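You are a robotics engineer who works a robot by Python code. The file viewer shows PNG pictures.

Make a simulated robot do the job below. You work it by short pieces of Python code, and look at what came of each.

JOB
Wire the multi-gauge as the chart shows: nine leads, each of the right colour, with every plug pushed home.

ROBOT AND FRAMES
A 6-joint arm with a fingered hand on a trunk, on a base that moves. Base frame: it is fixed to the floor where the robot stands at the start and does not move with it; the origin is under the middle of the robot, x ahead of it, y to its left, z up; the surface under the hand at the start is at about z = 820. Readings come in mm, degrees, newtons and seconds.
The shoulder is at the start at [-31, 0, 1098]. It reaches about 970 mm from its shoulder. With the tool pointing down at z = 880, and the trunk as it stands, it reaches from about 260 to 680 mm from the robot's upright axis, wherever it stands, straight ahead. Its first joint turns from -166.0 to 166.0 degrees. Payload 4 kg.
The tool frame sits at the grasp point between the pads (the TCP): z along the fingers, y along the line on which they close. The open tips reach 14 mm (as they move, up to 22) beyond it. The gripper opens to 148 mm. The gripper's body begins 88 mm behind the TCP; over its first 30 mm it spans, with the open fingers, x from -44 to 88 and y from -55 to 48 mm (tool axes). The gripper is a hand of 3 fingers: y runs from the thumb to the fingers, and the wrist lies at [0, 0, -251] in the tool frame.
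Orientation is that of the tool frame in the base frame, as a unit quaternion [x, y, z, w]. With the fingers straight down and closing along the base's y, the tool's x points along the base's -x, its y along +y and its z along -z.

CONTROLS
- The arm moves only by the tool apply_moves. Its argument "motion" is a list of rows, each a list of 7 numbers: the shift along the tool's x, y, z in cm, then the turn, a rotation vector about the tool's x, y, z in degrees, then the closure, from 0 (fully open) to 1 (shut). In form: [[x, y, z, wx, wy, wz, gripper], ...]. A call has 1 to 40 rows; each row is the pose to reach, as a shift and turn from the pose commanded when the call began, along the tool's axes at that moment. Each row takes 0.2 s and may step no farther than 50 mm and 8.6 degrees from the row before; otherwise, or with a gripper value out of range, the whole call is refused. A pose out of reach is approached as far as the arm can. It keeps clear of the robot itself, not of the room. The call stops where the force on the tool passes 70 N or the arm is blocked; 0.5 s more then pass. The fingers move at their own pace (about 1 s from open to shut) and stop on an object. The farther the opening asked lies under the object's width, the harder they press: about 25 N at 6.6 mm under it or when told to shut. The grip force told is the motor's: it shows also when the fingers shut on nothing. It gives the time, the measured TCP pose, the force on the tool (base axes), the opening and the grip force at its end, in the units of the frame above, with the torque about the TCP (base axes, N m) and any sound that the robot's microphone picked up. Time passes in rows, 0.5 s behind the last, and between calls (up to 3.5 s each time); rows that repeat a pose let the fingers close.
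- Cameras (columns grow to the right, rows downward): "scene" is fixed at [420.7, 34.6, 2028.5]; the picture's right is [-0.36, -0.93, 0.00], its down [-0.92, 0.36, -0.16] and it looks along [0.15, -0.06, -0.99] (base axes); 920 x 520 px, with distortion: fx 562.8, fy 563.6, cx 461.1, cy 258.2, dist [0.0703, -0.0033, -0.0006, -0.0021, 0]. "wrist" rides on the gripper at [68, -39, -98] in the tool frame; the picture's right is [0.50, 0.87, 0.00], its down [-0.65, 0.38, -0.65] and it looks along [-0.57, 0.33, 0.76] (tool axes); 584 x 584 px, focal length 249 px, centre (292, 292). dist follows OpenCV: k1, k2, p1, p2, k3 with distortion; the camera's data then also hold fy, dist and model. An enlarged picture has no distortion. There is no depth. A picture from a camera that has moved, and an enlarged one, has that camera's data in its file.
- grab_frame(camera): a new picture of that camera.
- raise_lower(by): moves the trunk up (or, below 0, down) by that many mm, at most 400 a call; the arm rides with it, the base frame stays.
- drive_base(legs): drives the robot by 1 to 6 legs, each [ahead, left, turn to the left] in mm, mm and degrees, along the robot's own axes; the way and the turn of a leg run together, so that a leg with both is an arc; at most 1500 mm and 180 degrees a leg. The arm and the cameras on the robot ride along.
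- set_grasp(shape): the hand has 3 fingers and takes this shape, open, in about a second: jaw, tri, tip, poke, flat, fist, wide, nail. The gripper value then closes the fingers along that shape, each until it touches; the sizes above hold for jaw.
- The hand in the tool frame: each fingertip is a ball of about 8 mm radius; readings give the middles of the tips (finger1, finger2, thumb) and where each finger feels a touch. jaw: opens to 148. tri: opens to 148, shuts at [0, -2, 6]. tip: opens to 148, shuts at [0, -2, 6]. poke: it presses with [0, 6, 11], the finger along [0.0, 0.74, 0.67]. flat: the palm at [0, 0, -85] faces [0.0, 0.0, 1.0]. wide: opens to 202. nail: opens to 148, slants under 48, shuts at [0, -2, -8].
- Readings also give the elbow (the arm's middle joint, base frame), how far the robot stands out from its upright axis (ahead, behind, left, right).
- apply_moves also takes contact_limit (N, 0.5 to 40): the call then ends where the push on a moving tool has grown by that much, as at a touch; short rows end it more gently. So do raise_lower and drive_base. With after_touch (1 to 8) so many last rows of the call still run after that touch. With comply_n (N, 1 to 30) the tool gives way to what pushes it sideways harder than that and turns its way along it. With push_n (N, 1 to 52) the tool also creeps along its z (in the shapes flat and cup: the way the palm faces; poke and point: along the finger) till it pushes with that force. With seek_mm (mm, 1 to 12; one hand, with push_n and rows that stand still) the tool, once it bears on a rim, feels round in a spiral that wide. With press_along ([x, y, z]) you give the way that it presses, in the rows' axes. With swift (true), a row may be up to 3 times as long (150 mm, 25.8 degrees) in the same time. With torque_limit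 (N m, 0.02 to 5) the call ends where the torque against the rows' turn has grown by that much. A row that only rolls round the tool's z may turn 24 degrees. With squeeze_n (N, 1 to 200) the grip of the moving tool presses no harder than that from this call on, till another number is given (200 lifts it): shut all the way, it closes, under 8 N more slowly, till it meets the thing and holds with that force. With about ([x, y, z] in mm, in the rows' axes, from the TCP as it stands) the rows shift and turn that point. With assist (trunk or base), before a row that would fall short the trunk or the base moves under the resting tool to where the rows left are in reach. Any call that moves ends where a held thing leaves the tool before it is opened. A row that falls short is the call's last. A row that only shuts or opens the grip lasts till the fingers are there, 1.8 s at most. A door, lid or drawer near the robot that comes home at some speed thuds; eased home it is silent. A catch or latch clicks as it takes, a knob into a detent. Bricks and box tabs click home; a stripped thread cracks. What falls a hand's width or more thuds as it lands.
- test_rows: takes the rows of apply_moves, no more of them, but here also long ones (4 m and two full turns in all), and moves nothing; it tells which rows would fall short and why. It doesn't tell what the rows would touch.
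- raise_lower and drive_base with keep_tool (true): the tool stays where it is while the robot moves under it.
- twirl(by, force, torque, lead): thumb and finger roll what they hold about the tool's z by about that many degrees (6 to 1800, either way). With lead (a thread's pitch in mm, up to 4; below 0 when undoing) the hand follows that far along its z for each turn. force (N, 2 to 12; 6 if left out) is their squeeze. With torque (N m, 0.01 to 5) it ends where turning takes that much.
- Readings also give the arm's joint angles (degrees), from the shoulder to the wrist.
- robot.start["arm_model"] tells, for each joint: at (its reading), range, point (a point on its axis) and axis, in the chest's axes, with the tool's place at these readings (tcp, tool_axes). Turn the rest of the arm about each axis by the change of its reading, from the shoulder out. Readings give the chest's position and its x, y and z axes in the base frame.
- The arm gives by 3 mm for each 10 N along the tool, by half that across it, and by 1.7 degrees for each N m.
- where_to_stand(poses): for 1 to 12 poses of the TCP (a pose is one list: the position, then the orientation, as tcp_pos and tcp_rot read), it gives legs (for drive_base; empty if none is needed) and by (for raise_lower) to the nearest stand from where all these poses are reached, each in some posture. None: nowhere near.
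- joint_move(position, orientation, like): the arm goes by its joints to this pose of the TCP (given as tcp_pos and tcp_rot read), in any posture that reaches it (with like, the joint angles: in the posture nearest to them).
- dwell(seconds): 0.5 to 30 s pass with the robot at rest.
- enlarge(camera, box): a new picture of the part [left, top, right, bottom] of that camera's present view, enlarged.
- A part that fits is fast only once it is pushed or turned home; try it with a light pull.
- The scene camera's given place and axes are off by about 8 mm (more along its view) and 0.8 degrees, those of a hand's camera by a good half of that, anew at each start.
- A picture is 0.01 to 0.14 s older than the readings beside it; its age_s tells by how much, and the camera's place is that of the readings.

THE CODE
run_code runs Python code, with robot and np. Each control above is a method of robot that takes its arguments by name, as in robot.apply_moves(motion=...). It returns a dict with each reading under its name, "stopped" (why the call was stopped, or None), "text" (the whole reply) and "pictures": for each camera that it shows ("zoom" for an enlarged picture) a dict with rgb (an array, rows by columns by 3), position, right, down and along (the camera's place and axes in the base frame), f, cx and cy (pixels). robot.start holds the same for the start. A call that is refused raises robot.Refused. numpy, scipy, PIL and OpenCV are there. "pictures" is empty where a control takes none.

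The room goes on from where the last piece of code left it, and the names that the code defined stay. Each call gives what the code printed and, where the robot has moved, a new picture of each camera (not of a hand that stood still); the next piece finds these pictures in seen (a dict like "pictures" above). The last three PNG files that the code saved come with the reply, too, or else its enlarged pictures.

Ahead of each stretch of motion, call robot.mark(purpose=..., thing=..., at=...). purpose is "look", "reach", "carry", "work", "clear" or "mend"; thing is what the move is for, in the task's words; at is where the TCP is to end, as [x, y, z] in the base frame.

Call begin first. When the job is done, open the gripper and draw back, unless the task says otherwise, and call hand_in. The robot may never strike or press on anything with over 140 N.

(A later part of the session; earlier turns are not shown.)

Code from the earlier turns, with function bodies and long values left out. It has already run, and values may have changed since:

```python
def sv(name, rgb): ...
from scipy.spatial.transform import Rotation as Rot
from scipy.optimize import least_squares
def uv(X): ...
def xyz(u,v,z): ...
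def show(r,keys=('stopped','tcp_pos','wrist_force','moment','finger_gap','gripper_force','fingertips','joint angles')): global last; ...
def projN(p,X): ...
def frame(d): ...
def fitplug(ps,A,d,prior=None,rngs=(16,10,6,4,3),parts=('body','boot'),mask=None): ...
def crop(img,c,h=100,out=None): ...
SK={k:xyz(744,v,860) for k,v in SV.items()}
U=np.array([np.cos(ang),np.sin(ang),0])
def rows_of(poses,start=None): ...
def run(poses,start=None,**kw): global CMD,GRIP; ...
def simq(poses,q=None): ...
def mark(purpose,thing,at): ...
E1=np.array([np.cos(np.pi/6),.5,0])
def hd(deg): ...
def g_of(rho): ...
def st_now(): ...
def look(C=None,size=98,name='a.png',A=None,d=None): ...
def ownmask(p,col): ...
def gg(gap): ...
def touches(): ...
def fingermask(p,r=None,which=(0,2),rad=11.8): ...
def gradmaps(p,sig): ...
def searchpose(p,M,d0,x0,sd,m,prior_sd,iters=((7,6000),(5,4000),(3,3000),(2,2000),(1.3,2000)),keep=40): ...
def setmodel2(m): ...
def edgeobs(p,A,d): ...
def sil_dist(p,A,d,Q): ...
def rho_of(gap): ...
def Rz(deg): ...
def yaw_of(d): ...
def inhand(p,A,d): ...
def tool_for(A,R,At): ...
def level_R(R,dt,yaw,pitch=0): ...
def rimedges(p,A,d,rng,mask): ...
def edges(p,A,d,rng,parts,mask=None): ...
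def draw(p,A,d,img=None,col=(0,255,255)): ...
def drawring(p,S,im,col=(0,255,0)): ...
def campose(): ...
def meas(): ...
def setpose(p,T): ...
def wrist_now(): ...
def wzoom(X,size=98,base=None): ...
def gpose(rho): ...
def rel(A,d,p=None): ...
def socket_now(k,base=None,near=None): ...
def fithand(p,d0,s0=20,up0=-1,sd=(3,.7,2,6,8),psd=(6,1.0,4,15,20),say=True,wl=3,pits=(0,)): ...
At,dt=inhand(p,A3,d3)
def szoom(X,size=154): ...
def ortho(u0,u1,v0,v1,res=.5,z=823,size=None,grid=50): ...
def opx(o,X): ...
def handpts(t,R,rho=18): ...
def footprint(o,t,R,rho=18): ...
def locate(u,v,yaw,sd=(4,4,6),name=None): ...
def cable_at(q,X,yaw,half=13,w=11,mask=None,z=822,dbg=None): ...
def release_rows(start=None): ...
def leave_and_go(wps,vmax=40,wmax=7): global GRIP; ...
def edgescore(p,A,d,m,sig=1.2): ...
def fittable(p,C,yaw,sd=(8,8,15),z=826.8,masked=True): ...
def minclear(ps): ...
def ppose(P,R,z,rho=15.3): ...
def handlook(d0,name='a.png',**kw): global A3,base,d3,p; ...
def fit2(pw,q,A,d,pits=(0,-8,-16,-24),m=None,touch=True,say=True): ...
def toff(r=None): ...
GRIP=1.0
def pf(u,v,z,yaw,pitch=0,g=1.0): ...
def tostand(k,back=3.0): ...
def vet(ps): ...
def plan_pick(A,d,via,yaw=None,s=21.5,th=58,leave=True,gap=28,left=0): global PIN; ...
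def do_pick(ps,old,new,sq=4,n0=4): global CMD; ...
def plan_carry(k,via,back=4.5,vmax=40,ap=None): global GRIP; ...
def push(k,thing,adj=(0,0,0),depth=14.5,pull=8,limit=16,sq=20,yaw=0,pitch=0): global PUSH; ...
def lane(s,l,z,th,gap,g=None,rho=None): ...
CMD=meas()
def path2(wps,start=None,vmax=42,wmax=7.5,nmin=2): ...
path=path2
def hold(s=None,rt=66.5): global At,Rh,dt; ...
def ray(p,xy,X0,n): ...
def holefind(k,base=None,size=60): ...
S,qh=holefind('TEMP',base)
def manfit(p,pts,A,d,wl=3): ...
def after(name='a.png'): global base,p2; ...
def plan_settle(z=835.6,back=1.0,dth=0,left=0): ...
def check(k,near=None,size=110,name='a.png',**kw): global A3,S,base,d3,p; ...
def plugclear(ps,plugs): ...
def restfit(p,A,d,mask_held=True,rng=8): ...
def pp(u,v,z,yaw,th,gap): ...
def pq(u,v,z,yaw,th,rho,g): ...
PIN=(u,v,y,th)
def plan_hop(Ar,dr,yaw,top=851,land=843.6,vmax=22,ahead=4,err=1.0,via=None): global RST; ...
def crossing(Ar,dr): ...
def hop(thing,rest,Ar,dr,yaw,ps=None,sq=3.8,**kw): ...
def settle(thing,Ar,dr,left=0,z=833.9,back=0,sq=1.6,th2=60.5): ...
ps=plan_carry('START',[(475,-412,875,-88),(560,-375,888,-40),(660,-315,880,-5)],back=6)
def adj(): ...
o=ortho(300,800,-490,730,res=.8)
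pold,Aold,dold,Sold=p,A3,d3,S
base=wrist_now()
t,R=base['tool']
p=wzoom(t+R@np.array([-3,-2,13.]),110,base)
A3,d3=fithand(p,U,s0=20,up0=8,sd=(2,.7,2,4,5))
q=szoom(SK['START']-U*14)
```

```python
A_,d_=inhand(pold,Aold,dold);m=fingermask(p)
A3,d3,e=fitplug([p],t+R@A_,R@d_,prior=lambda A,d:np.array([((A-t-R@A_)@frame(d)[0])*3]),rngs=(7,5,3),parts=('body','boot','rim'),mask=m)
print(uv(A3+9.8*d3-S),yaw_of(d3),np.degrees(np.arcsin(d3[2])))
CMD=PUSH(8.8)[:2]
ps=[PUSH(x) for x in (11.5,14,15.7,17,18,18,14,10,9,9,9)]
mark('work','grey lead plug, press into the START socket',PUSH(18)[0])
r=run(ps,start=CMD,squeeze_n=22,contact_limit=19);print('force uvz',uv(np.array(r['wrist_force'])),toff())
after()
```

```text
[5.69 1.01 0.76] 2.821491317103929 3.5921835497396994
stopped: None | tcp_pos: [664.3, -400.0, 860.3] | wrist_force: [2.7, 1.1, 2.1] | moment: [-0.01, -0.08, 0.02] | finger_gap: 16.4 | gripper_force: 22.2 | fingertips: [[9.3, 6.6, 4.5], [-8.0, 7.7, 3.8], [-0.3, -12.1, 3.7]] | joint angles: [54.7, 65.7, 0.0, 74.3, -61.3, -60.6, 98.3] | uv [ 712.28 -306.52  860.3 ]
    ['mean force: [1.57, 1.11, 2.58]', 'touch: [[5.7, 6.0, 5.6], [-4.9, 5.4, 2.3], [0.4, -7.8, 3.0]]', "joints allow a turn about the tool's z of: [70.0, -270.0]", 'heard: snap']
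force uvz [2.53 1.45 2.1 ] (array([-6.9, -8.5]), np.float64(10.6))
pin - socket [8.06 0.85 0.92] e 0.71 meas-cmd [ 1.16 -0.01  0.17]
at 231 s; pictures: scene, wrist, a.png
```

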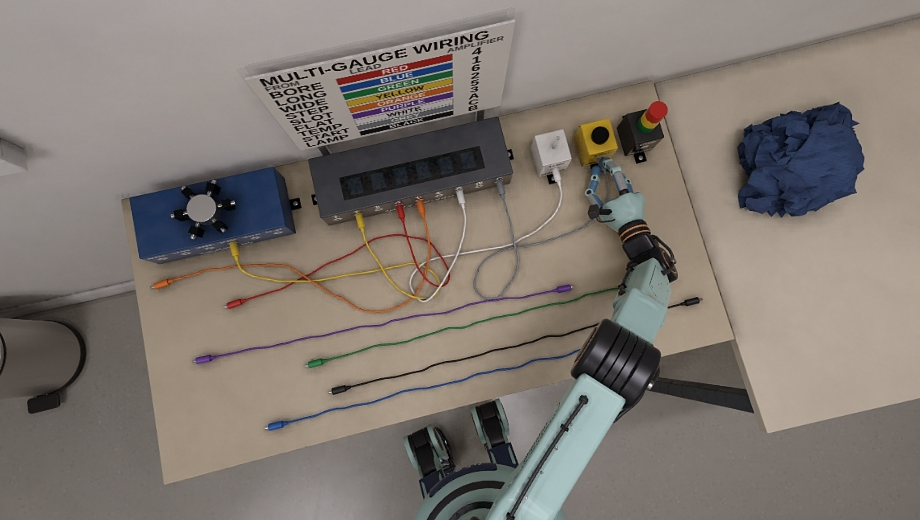

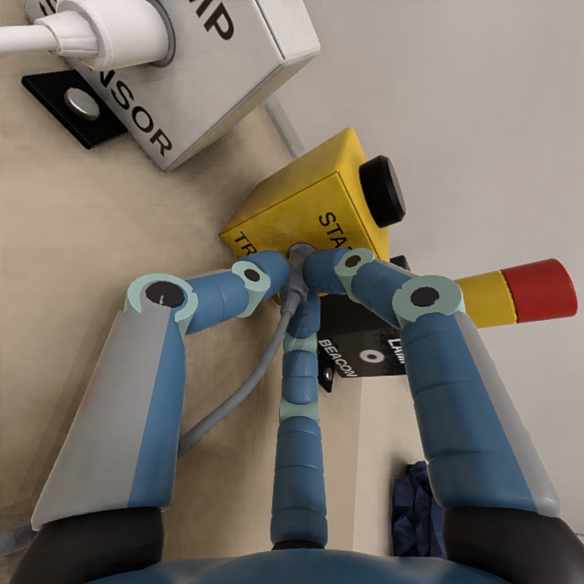

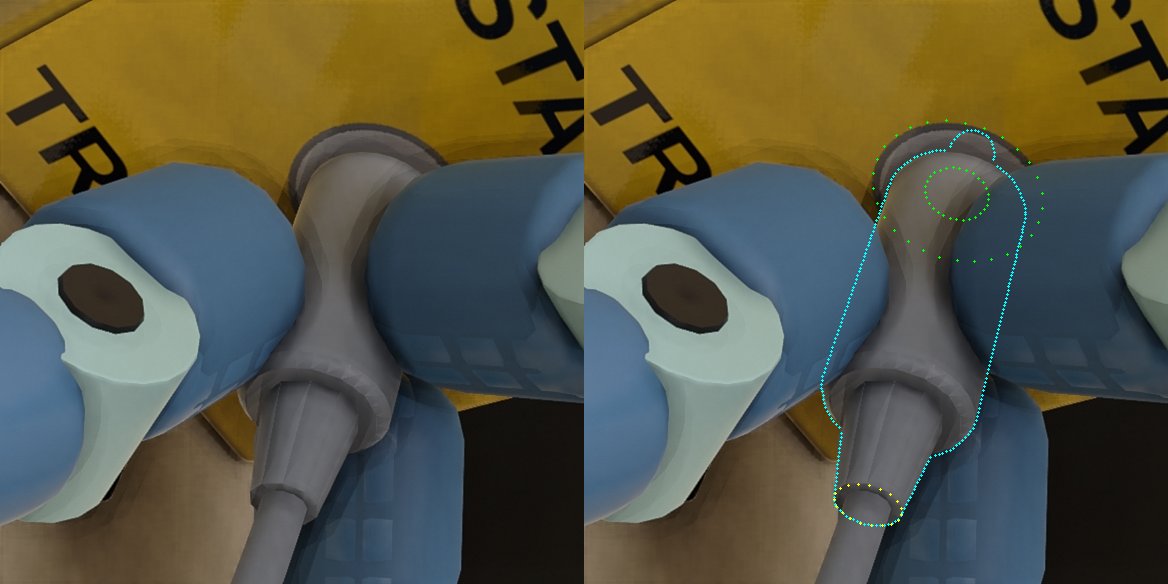

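```python
Ap,dp=locate(483,-165,-91,name='b.png')
q=szoom(xyz(457,-140,822));cable_at(q,xyz(457,-140,822),-90)
def plan_sweep(A,d,via,sweep,s=21.5,th=55,yaw=None,leave=True):
    "come down on the plug, shove it sideways (+ to the left) with the open fingers, and pinch"
    global PIN
    y=yaw_of(d) if yaw is None else yaw;P=A-s*d;a=frame(d)[0];sg=np.sign(sweep);y2=y+sweep*.22
    def at(l,b=0): return tuple(uv(P+a*l-d*b)[:2])
    w=via+[pp(*at(sg*1,6),853,y,th,27),pp(*at(sg*1.5),837,y,th,27)]
    ps=leave_and_go(w) if leave else path(w,start=CMD,vmax=40,wmax=7)
    n=int(np.ceil(abs(sweep)/12));ps+=[pp(*at(sg*4),834,y,th,27)]+[pp(*at(sg*4+(sweep-sg*3)*(i+1)/n),833.4-2.2*(i==n-1),y+(y2-y)*(i+1)/n,th,27-2*(i==n-1)) for i in range(n)]
    u,v=at(sweep);PIN=(u,v,y2,th)
    return ps+[pp(*at(sweep+sg),828.4,y2,th,22),pq(u,v,827.7,y2,th,17,gg(18)),pq(u,v,827.3,y2,th,15.5,gg(13)),pq(u,v,827.1,y2,th,15,gg(11.5))]
ROLL=2
ps=plan_sweep(Ap,dp,[pp(620,-265,905,-22,66,29),pp(515,-170,885,-72,58,27)],13,th=54);vet(ps)
r=do_pick(ps,'grey lead plug in the START socket','purple lead plug')
handlook(hd(-88),s0=21,up0=1,sd=(3,.7,2,7,6))
o=ortho(640,790,-450,40,res=.45,z=860);sv('b.png',o['im'])
```

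```text
plug front [ 482.43 -177.38  826.8 ] yaw -91.9 sc 3.32 e 0.51
cable [ 455.69 -140.    822.  ] yaw -96.5 rms 0.17 n 14
rows 27 max dq 12.9 err 0.0 q range [ 18.  31.   0.  75. -62. -61.  44.] [ 56.  65.   0. 130.  92. -49.  98.] clear 2.8
stopped: None | tcp_pos: [650.0, -399.5, 879.0] | wrist_force: [-0.3, 0.1, 0.1] | moment: [0.03, -0.01, -0.02] | finger_gap: 30.3 | gripper_force: 0.1 | fingertips: [[17.8, 11.0, 4.5], [-18.2, 10.7, 5.0], [0.2, -22.7, 6.3]] | joint angles: [56.0, 62.1, 0.0, 78.8, -62.2, -61.5, 97.9] | uv [ 698.04 -307.95  879.  ]
    ["joints allow a turn about the tool's z of: [70.0, -270.0]"]
stopped: None | tcp_pos: [469.9, -221.8, 837.2] | wrist_force: [0.5, -0.4, 2.9] | moment: [-0.01, -0.04, -0.02] | finger_gap: 21.0 | gripper_force: 3.5 | fingertips: [[10.8, 6.1, 3.5], [-11.9, 8.1, 4.1], [0.3, -15.7, 3.9]] | joint angles: [18.3, 40.7, 0.0, 119.3, 85.6, -49.7, 48.8] | uv [ 495.57 -156.23  837.2 ]
    ['touch: [-, [-8.6, 1.8, 5.4], [-4.2, -13.4, 10.6]]', "joints allow a turn about the tool's z of: [120.0, -220.0]"]
(array([ 1.4, 10.5]), np.float64(13.4))
meas [ 495.78 -156.36  836.52] cmd [ 495.79 -155.89  836.69]
fit sc [2.25] e 0.73 pin [ 498.1  -185.75  827.41] yaw,pitch [-88.11  -1.13] s,left,up [21.18  0.91  2.22]
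f1 s 9.9 left -1.7 up 16.7 | f2 s 20.1 left -14.0 up 0.5 | th s 20.8 left 12.7 up 0.6 |
at 237 s; pictures: scene, wrist, a.png, b.png
```

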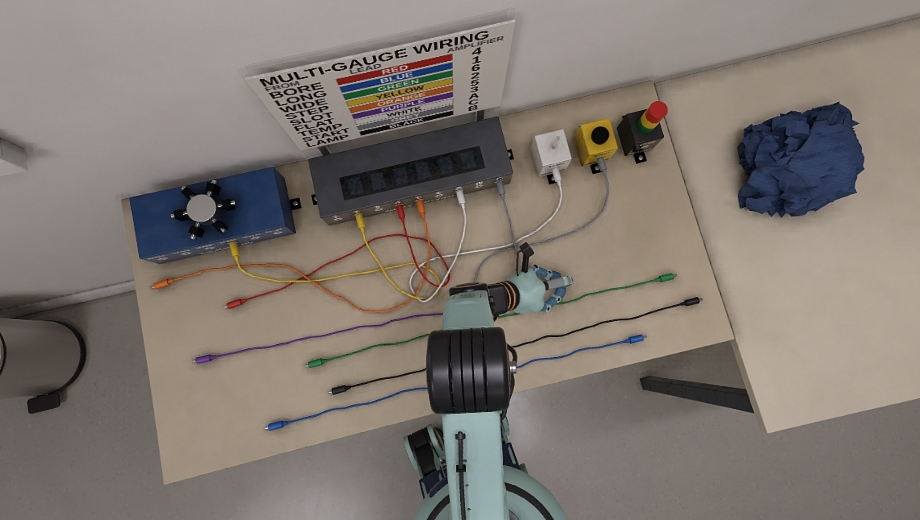

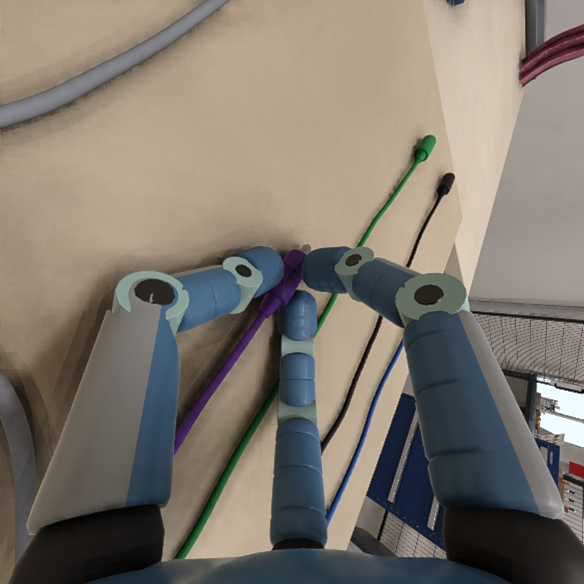

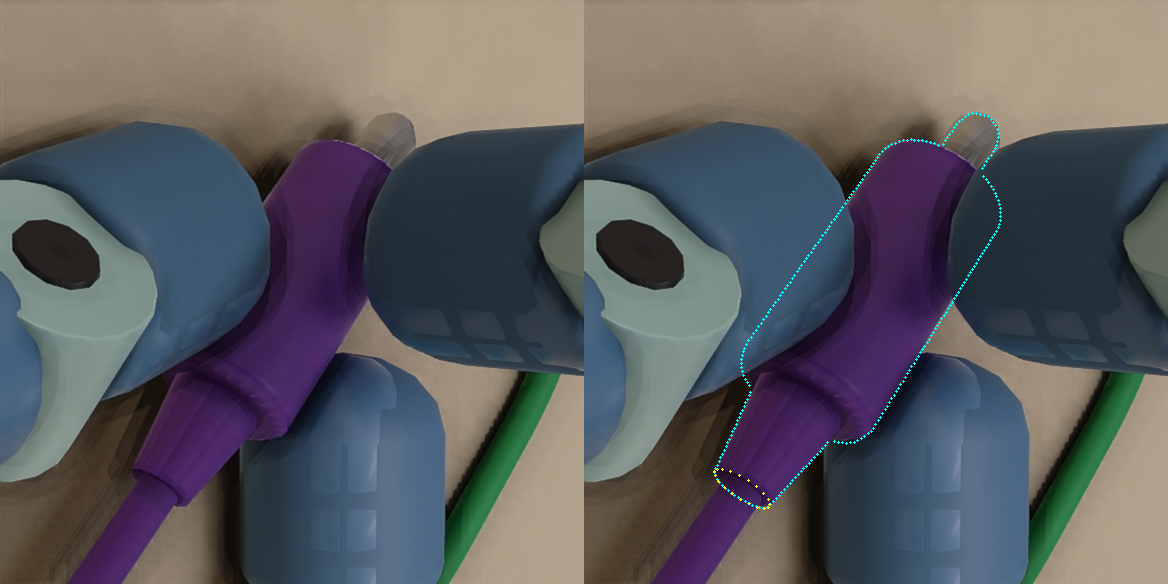

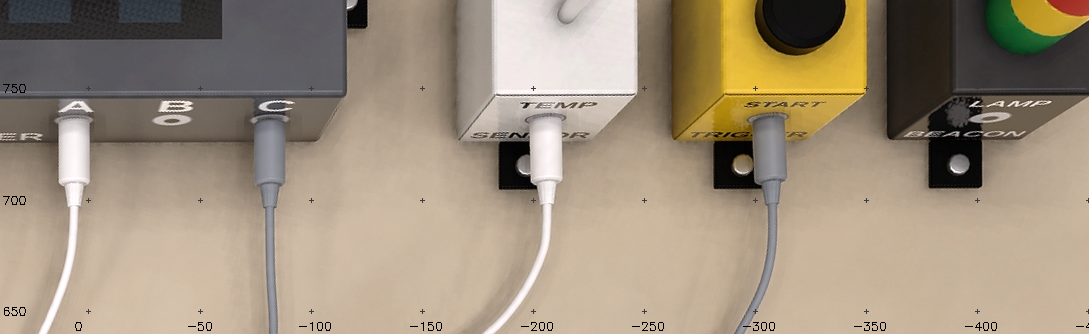

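```python
Agr,dgr=locate(456,-382,-90)
e,s=hop('purple lead plug','green plug',Agr,dgr,-111,top=852,land=844.5,err=0.5,vmax=27,sq=3.6)
```

```text
plug front [ 455.38 -396.03  826.8 ] yaw -89.6 sc 3.34 e 0.62
rows 13 max dq 3.8 err 0.0 q range [ 19.  39.   0.  92.  89. -50.  21.] [ 43.  50.   0. 119. 104. -47.  45.] clear 162.5
stopped: None | tcp_pos: [396.7, -444.1, 852.0] | wrist_force: [-0.3, -0.1, 0.5] | moment: [-0.03, 0.0, 0.0] | finger_gap: 18.0 | gripper_force: 2.4 | fingertips: [[11.7, 7.2, 3.5], [-12.2, 8.1, 5.4], [0.5, -14.9, 4.8]] | joint angles: [43.0, 49.9, 0.0, 92.1, 102.5, -47.0, 21.7] | uv [ 453.1  -386.39  852.  ]
    ['touch: [-, [-10.2, 1.4, 6.2], [-4.3, -10.1, 6.1]]', "joints allow a turn about the tool's z of: [150.0, -190.0]"]
(array([3.1, 4.9]), np.float64(13.1))
meas [ 453.31 -386.1   851.62] cmd [ 453.24 -385.05  854.09]
fit sc [2.31 2.32] e 0.68 pin [ 444.25 -415.01  841.38] yaw,pitch [-109.28   -0.44] s,left,up [21.07  0.56  1.23]
f1 s 9.8 left -2.0 up 19.1 | f2 s 20.2 left -13.8 up 1.1 | th s 20.4 left 12.5 up 2.0 | 
s 20.3 crossing behind pinch 5.1 at rest s 14.4 angle 19.6 shift left 0.4
at 240 s; pictures: scene, wrist, b.png
```

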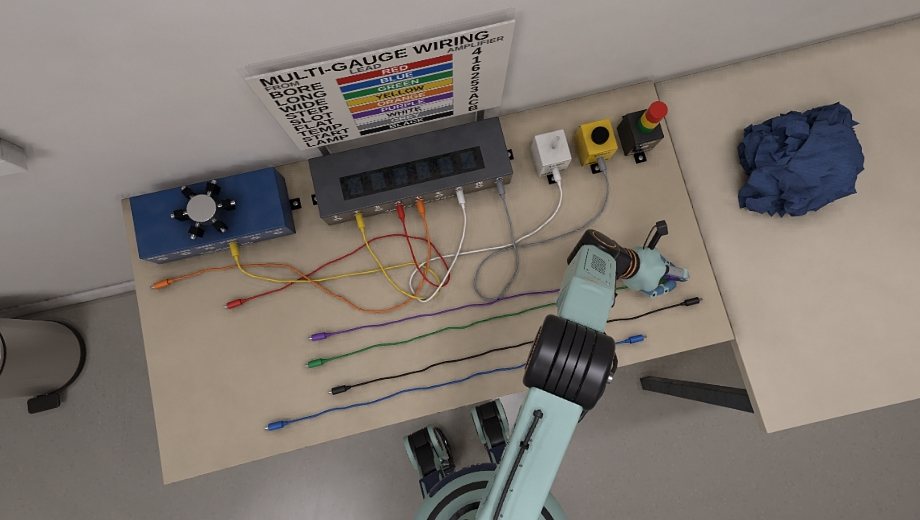

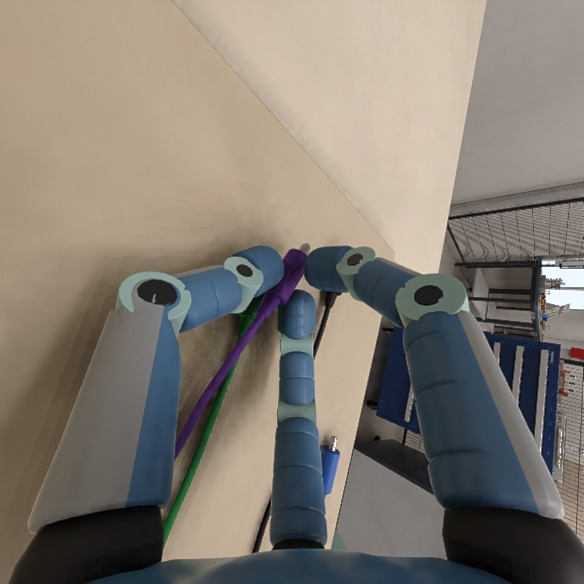

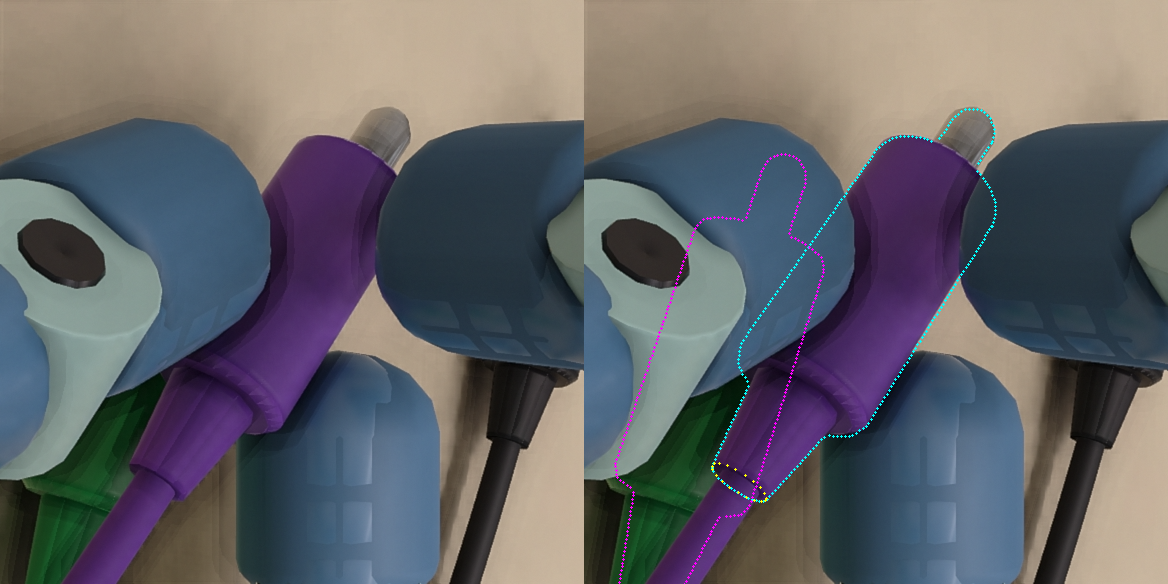

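```python
settle('purple lead plug',Agr,dgr,left=.4,z=836.6,th2=59)
```

```text
stopped: None | tcp_pos: [397.7, -442.7, 846.1] | wrist_force: [0.2, -0.7, 0.0] | moment: [-0.01, -0.01, -0.03] | finger_gap: 16.6 | gripper_force: 1.5 | fingertips: [[11.7, 7.2, 3.5], [-13.6, 6.8, 6.0], [-0.3, -16.2, 5.2]] | joint angles: [41.5, 52.5, 0.0, 91.6, 98.0, -51.2, 27.2] | uv [ 453.9  -384.87  846.1 ]
    ['touch: [-, [-7.8, 3.2, 4.4], [-2.3, -9.4, 5.4]]', "joints allow a turn about the tool's z of: [140.0, -200.0]"]
(array([-7.6, -2.1]), np.float64(13.3))
meas [ 454.65 -385.23  845.05] cmd [ 453.92 -384.42  846.11]
fit sc [2.31 2.32 2.33] e 0.59 pin [ 445.89 -416.35  840.06] yaw,pitch [-107.56   -1.85] s,left,up [22.3   0.53  8.93]
f1 s 12.9 left -2.3 up 14.2 | f2 s 22.2 left -13.3 up -6.8 | th s 21.5 left 13.2 up -5.3 |
at 242 s; pictures: scene, wrist, a.png
```

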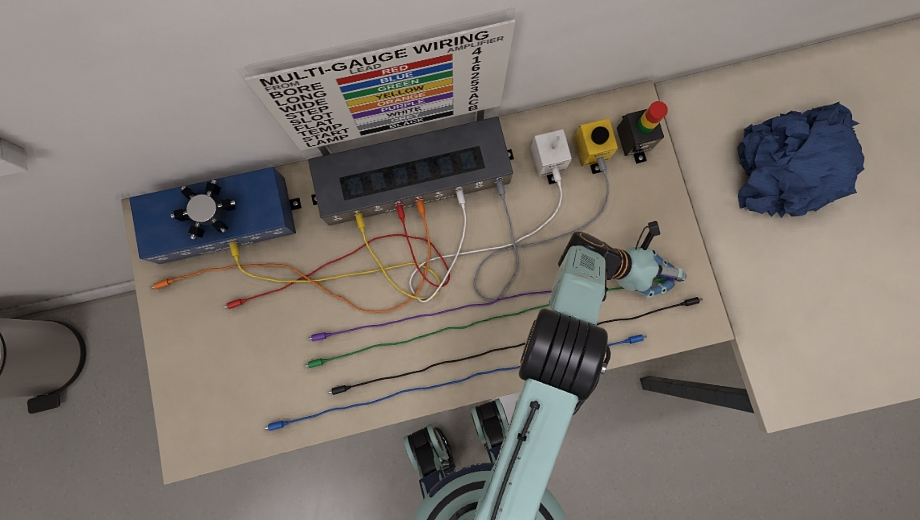

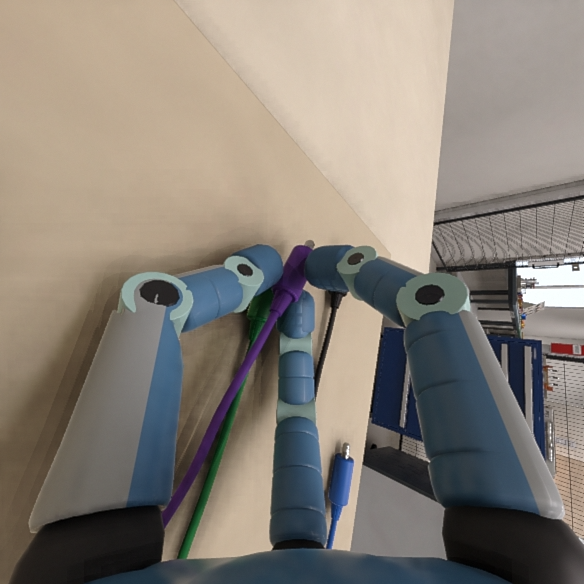

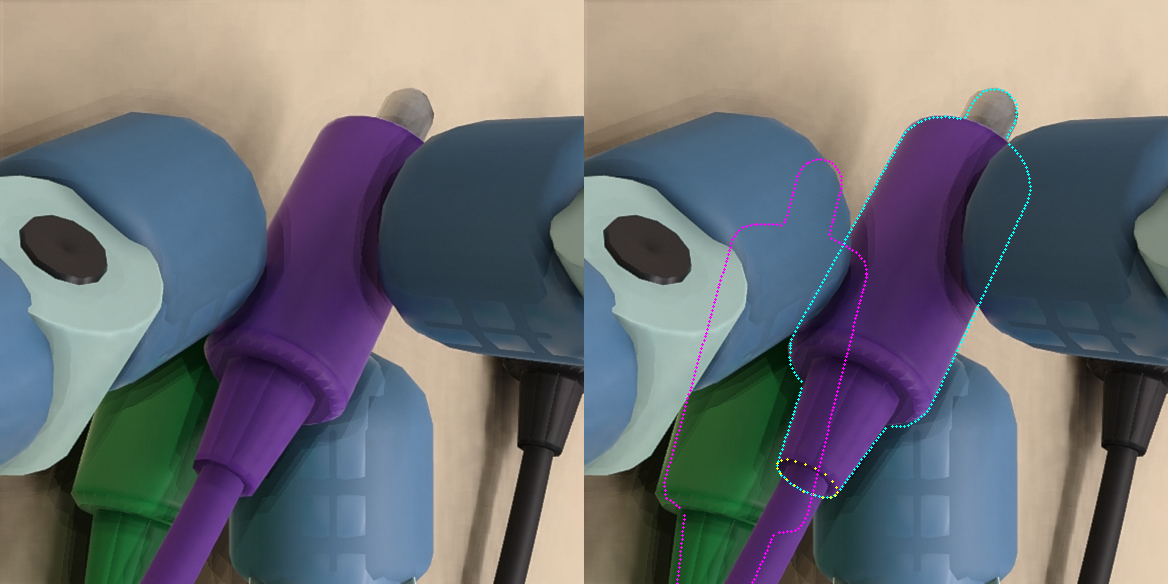

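```python
def hold(s=None):
    "the plug's pose in the hand as it will be once the fingers are shut"
    global At,dt,Rh,UP0
    A_,d_=inhand(p,A3,d3);M=np.array([-5.85,-2.9,4.85]);Z=np.array([0,0,1.])
    s=(A_-M)@d_-.4 if s is None else s
    b_=E1-(E1@d_)*d_;b_/=np.linalg.norm(b_);o=(A_-np.mean(last['fingertips'][1:],0))@b_;o2=max(1.2,o-1.6);rt=64.5+1.8*o2;a=np.radians(90-rt);UP0=o2+2.8
    dt=np.cos(a)*Z+np.sin(a)*E1;b=-np.sin(a)*Z+np.cos(a)*E1;At=M+o2*b+s*dt+np.cross(b,dt)*.8;Rh=p['tool'][1];print('s',round(s,1),'under',round(o,1),'rt',round(rt))
ps=plan_carry('3',[(462,-385,895,-92),(510,-220,985,-55),(600,60,975,-10),(690,180,895,0)],back=5);vet(ps);print([uv(a[0]) for a in ps[-6:]])
mark('carry','purple lead plug to amplifier socket 3',ps[-1][0])
r=run(ps,start=CMD,squeeze_n=14);print(toff())
check('3',['1'],sd=(2,.7,2,4,6),up0=UP0)
```

```text
s 21.2 under 6.0 rt 72
rows 25 max dq 10.3 err 26.61 q range [ -0.  21.   0.  91.   4. -72.  26.] [ 41.  52.   0. 147.  99. -52.  65.] clear 20.1
[array([604.71, 114.44, 961.3 ]), array([623.63, 143.15, 943.23]), array([644.46, 167.28, 921.1 ]), array([669.38, 179.93, 894.73]), array([686.92, 182.09, 873.03]), array([696.61, 182.38, 862.97])]
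stopped: None | tcp_pos: [485.0, -212.0, 989.4] | wrist_force: [0.1, 0.5, -0.2] | moment: [-0.02, 0.02, -0.06] | finger_gap: 16.1 | gripper_force: 9.7 | fingertips: [[9.8, 4.6, 3.4], [-10.3, 7.6, 3.2], [0.7, -12.1, 4.1]] | joint angles: [30.3, 21.5, 0.0, 146.7, 20.1, -67.1, 65.4] | uv [ 509.21 -144.48  989.4 ]
    ['touch: [[5.8, 3.3, 5.0], [-6.4, 3.9, 3.6], [-0.8, -8.0, 4.7]]', 'out of reach, approached as far as the arm can: row 13 (row 13: joint 3 at its end (1 is at the shoulder); short by 9.0 mm and 2.0 degrees)', "joints allow a turn about the tool's z of: [100.0, -230.0]"]
(array([-4. , -1.2]), np.float64(11.3))
meas [ 509.83 -145.47  988.24] cmd [696.61 182.38 862.97]
sc [1.44 1.39 1.36 1.13 1.05 1.04 0.92 0.82 0.78 0.69 0.67 0.05] e 0.83 yaw,pitch -5.2 35.3
f1 s 11.4 left -2.4 up 7.7 | f2 s 29.7 left -8.6 up 1.6 | th s 17.5 left 8.5 up -6.7 | 
no hole index -1 is out of bounds for axis 0 with size 0
by rings [nan nan nan]
pin - socket [-198.56 -332.07  143.7 ]
at 245 s; pictures: scene, wrist, a.png
```

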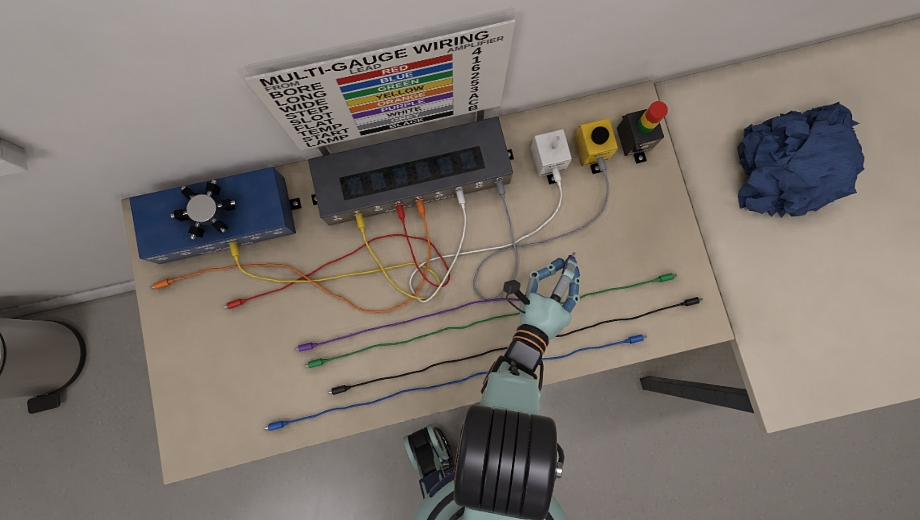

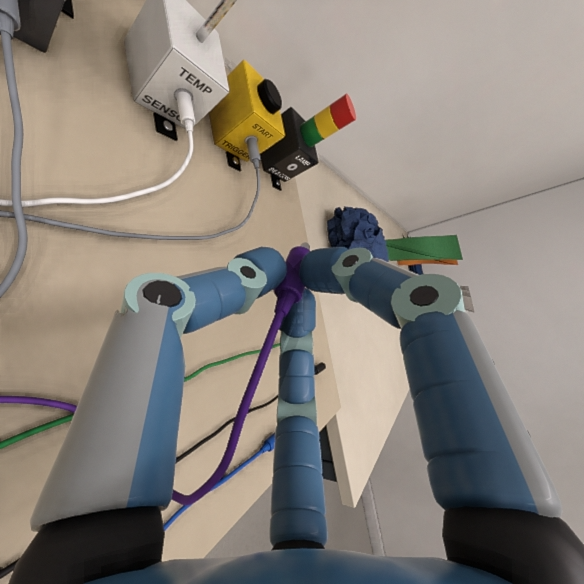

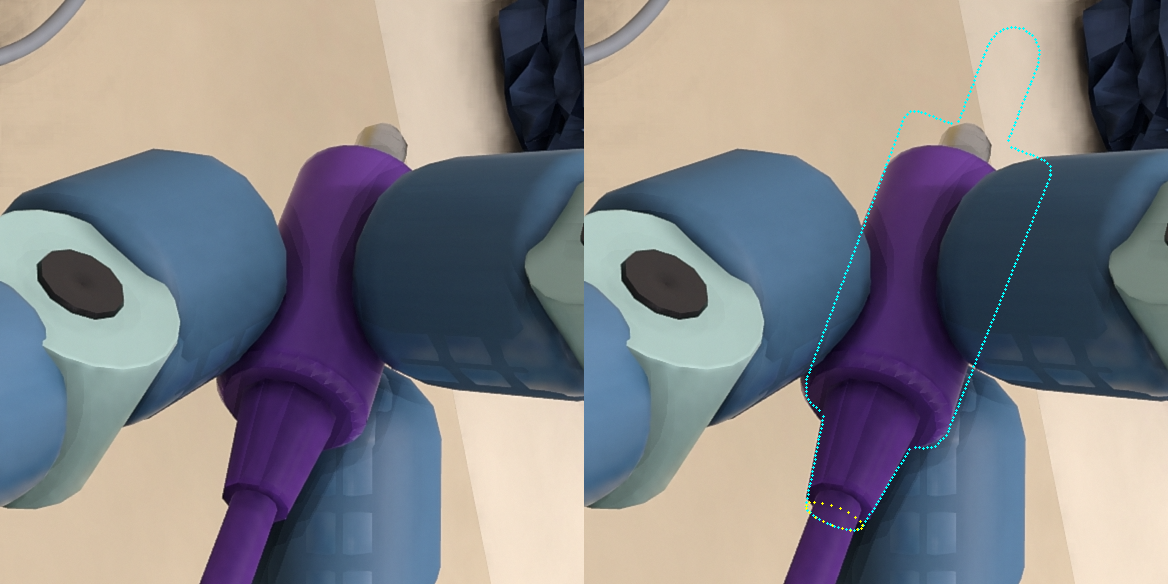

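```python
def vet(ps,strict=True):
    Q=simq(ps);print('rows',len(ps),'max dq',np.round(Q[:,7].max(),1),'err',np.round(Q[:,8].max(),2),'q range',np.round(Q[:,:7].min(0)),np.round(Q[:,:7].max(0)),'clear',minclear(ps))
    if strict and (Q[:,8].max()>.3 or Q[:,3].max()>144.5 or len(ps)>40): raise RuntimeError('path not good')
psold=ps
print(robot.test_rows(motion=[[0,0,0,0,0,0,1.0]])['text'])
T=np.array(last['fingertips'])
for nm,(t,R) in (('meas',meas()),('row13',psold[12][:2])): print(nm,np.round([t+R@a for a in T],1))
```

```text
every row is in reach
fingertips at the last pose, as now bent (base frame): [[490.0, -219.0, 996.0], [479.0, -223.0, 979.0], [496.0, -208.0, 979.0]]
meas [[ 489.9 -217.9  997.5]
 [ 477.4 -221.5  981.9]
 [ 495.6 -208.1  982.3]]
row13 [[ 492.7 -209.1  996.9]
 [ 480.3 -213.   981.3]
 [ 498.1 -199.2  981.6]]
at 245 s; pictures: scene, wrist
```

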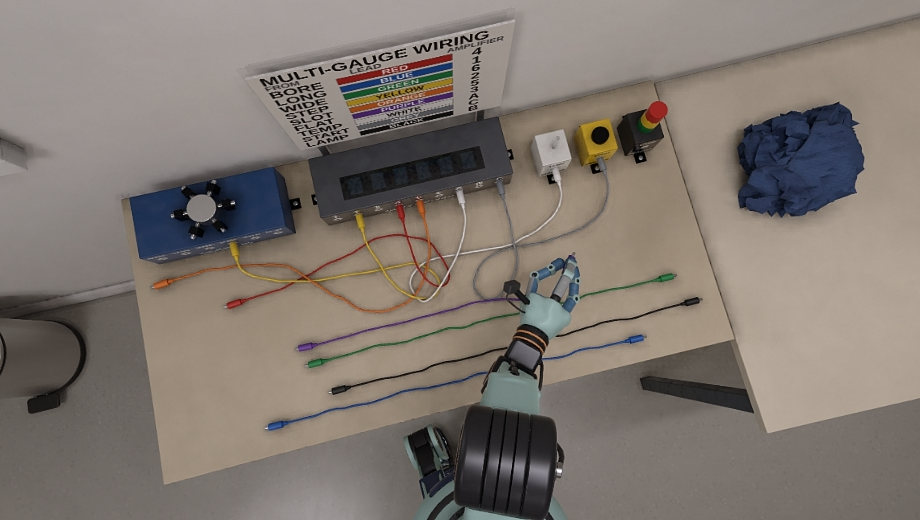

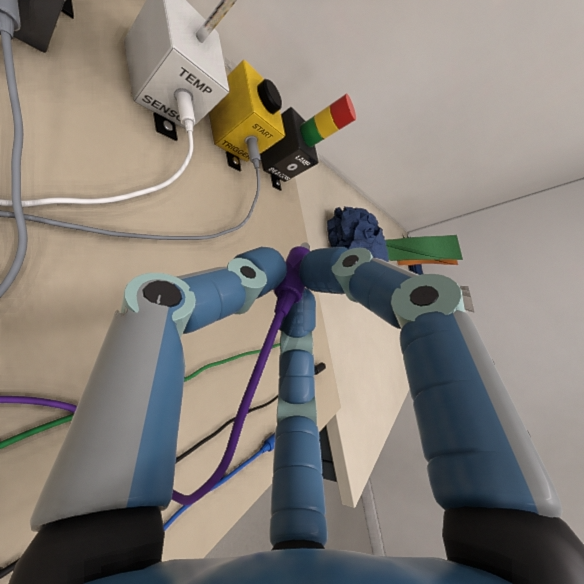

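```python
import re,json
def getcmd(n=14):
    "the robot's commanded pose, from dry runs that move nothing"
    rs=np.random.default_rng(1);D=[]
    for i in range(n):
        sh=rs.uniform(-25,25,3);rv=rs.uniform(-70,70,3)
        tx=robot.test_rows(motion=[[*map(float,sh),*map(float,rv),float(GRIP)]])['text']
        D.append((sh*10,Rot.from_rotvec(np.radians(rv)).as_matrix(),np.array(json.loads(re.search(r'base frame\): (\[\[.*\]\])',tx).group(1)))))
    t0,R0=meas();T0=np.array(last['fingertips'])
    def f(x):
        R=Rot.from_rotvec(x[3:6]).as_matrix()@R0;T=T0+x[6:].reshape(3,3)
        return np.concatenate([(t0+x[:3]+(sh+T@Rr.T)@R.T-Y).ravel() for sh,Rr,Y in D]+[x[6:]*.3])
    s=least_squares(f,np.zeros(15));x=s.x;print('cmd - meas',uv(x[:3]),'deg',np.round(np.degrees(x[3:6]),2),'rms',round(np.sqrt(np.mean(s.fun**2)),2))
    return t0+x[:3],Rot.from_rotvec(x[3:6]).as_matrix()@R0
CMD=getcmd()
u,v,z=tostand('3',5.5)
w=[pf(590,-80,985,-30),pf(660,90,960,-6),pf(695,180,895,0),pf(u-7,v,z+7,0),pf(u,v,z,0)]
ps=path(w,start=CMD,vmax=40,wmax=7.5);vet(ps)
mark('carry','purple lead plug to amplifier socket 3',ps[-1][0])
r=run(ps,start=CMD,squeeze_n=14);print(toff())
check('3',['1'],sd=(2,.7,2,4,6),up0=UP0)
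```

```text
cmd - meas [-0.46 -0.6  -1.78] deg [-0.04 -0.05  0.07] rms 0.23
rows 13 max dq 5.3 err 0.0 q range [ -0.  22.   0. 123.   3. -71.  62.] [ 29.  46.   0. 146.  18. -66.  65.] clear 20.6
Traceback (most recent call last):
  File "code152", line 18, in <module>
    ps=path(w,start=CMD,vmax=40,wmax=7.5);vet(ps)
                                          ~~~^^^^
  File "code151", line 3, in vet
    if strict and (Q[:,8].max()>.3 or Q[:,3].max()>144.5 or len(ps)>40): raise RuntimeError('path not good')
                                                                         ^^^^^^^^^^^^^^^^^^^^^^^^^^^^^^^^^^^
RuntimeError: path not good
at 245 s; pictures: scene, wrist
```

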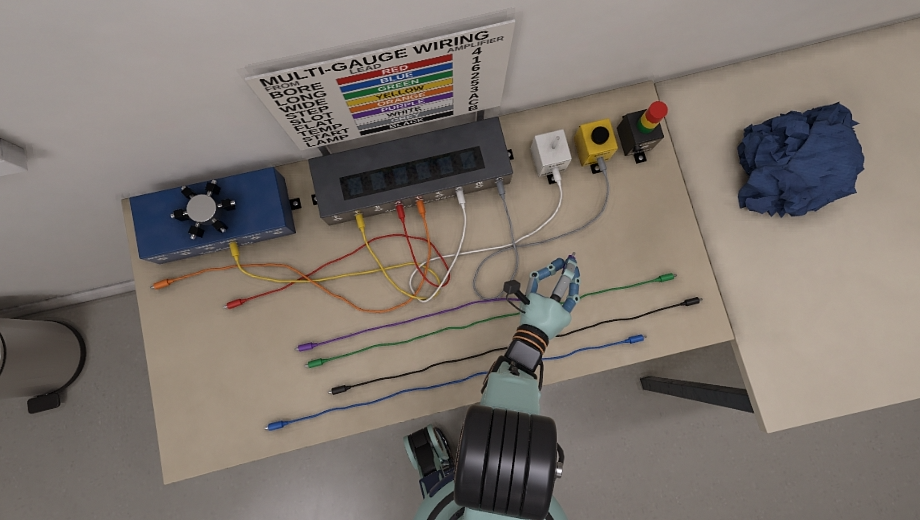

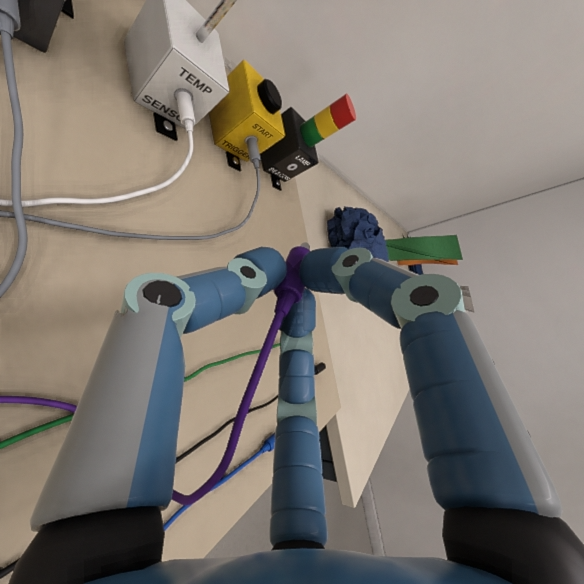

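```python
print(np.round(simq(ps)[:,3],1));tx=robot.test_rows(motion=rows_of(ps,CMD))['text'];print(tx)
assert tx.startswith('every row')
mark('carry','purple lead plug to amplifier socket 3',ps[-1][0])
r=run(ps,start=CMD,squeeze_n=14);print(toff())
check('3',['1'],sd=(2,.7,2,4,6),up0=UP0)
```

```text
[146.3 145.4 144.5 143.9 143.2 142.2 140.7 138.6 136.4 133.6 129.1 125.  122.7]
every row is in reach
fingertips at the last pose, as now bent (base frame): [[722.0, 86.0, 872.0], [716.0, 75.0, 856.0], [719.0, 99.0, 855.0]]
stopped: None | tcp_pos: [713.5, 86.5, 862.3] | wrist_force: [-0.5, -0.1, 0.1] | moment: [0.0, 0.01, 0.04] | finger_gap: 13.4 | gripper_force: 9.7 | fingertips: [[9.8, 4.6, 3.4], [-10.2, 7.4, 4.6], [-0.2, -13.0, 4.1]] | joint angles: [-0.1, 46.4, 0.0, 122.4, 6.9, -70.4, 62.1] | uv [695.25 182.17 862.3 ]
    ['touch: [[5.4, 3.6, 6.0], [-6.6, 4.5, 4.4], [-1.4, -8.2, 5.3]]', "joints allow a turn about the tool's z of: [110.0, -230.0]"]
(array([-5.5, -2. ]), np.float64(11.4))
meas [696.53 182.12 861.46] cmd [696.11 182.38 862.97]
sc [2.11 2.1  2.1  2.1  2.1  2.1  2.1  2.1  2.02 1.86 1.81 1.78] e 0.51 yaw,pitch 2.7 0.3
f1 s 17.6 left -0.2 up 12.1 | f2 s 21.7 left -11.8 up -3.9 | th s 21.7 left 10.9 up -4.3 | 
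hole 3 [735.31 182.47 859.59] shift [-0.   -0.42 -0.16] area mm2 26.6
by rings [735.31 182.09 859.75]
pin - socket [-4.95  1.7  -0.8 ]
at 249 s; pictures: scene, wrist, a.png
```

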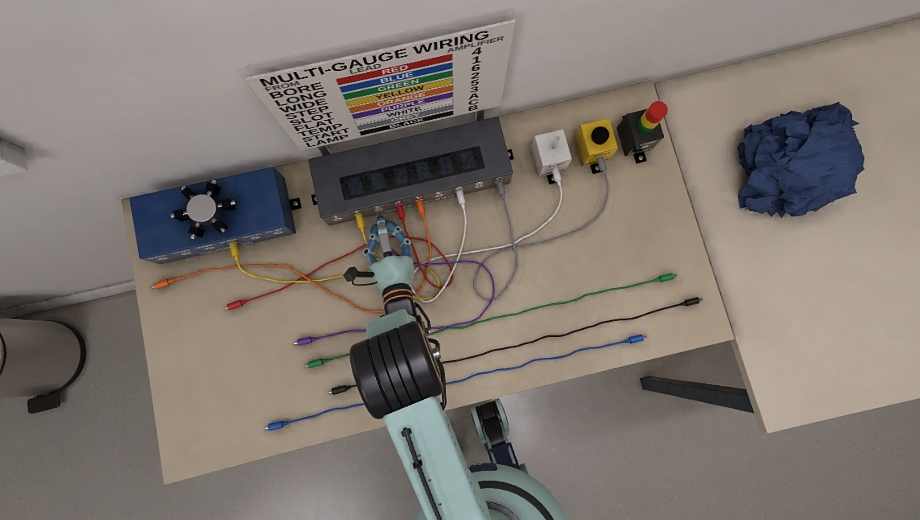

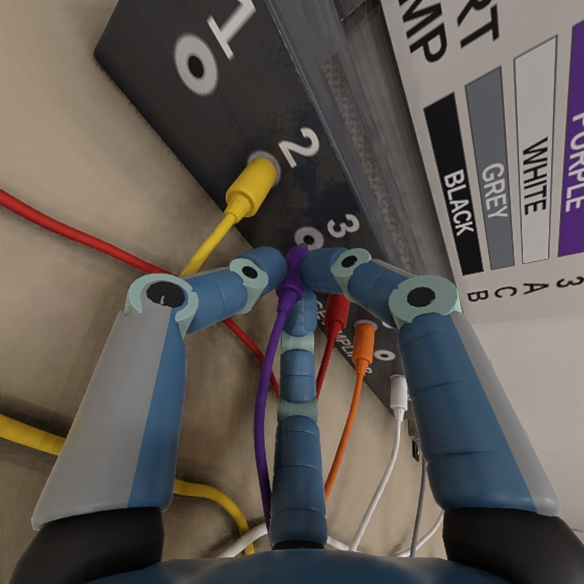

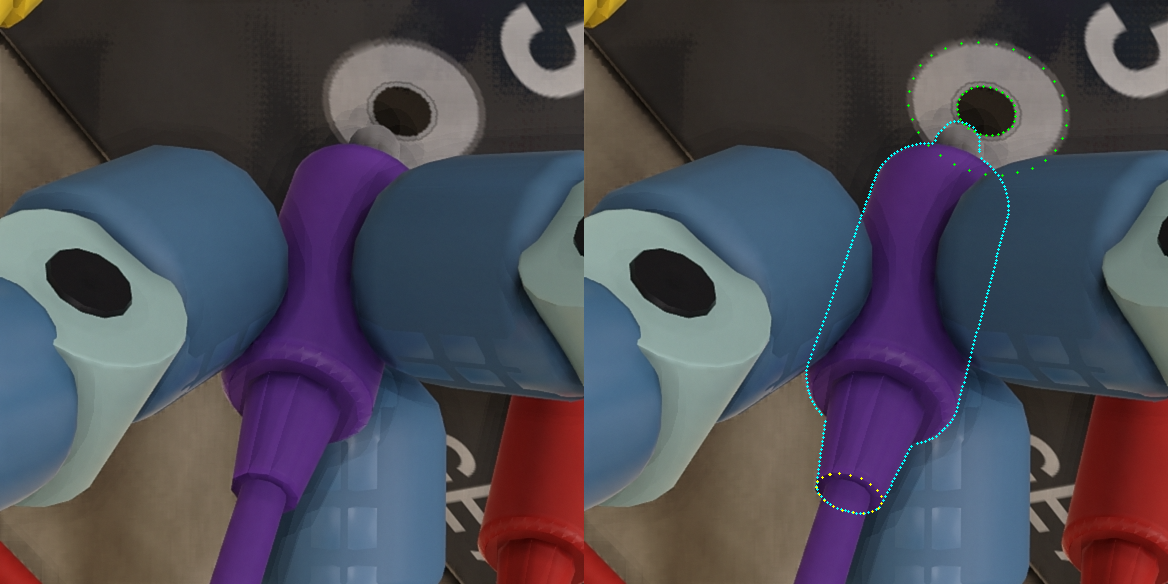

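```python
def adj():
    e=uv(p['tool'][0]-CMD[0]);return (0,.5*e[1]+.3,.4*e[2]+.3)
def plug(k,thing,**kw):
    o=dict(adj=adj(),depth=16,pull=8.6,sq=20,limit=23,yaw=1.5);o.update(kw)
    r=push(k,thing,**o);after();print('SNAP' if 'snap' in r['text'] else 'NO SNAP')
    o=ortho(300,800,-490,730,res=.8);sv('map.png',o['im']);return r
r=plug('3','purple lead plug, press into amplifier socket 3')
```

```text
stopped: None | tcp_pos: [729.3, 84.5, 863.1] | wrist_force: [4.8, 1.0, 0.0] | moment: [0.07, -0.03, 0.01] | finger_gap: 11.9 | gripper_force: 20.1 | fingertips: [[8.9, 3.8, 4.1], [-8.8, 6.6, 4.9], [-0.2, -13.0, 4.1]] | joint angles: [-0.3, 46.3, 0.0, 120.0, 8.3, -67.6, 61.9] | uv [711.18 182.32 863.1 ]
    ['mean force: [5.03, -0.45, -0.33]', 'touch: [[4.6, 3.0, 4.7], [-6.0, 3.6, 4.6], [0.5, -8.5, 4.7]]', "joints allow a turn about the tool's z of: [110.0, -230.0]", 'heard: snap']
force uvz [4.62 1.64 0.  ] (array([-3.9, -7.3]), np.float64(10.7))
pin - socket [ 9.64  0.89 -0.13] e 0.46 meas-cmd [ 2.65  0.57 -0.83]
SNAP
at 252 s; pictures: scene, wrist, a.png, map.png
```

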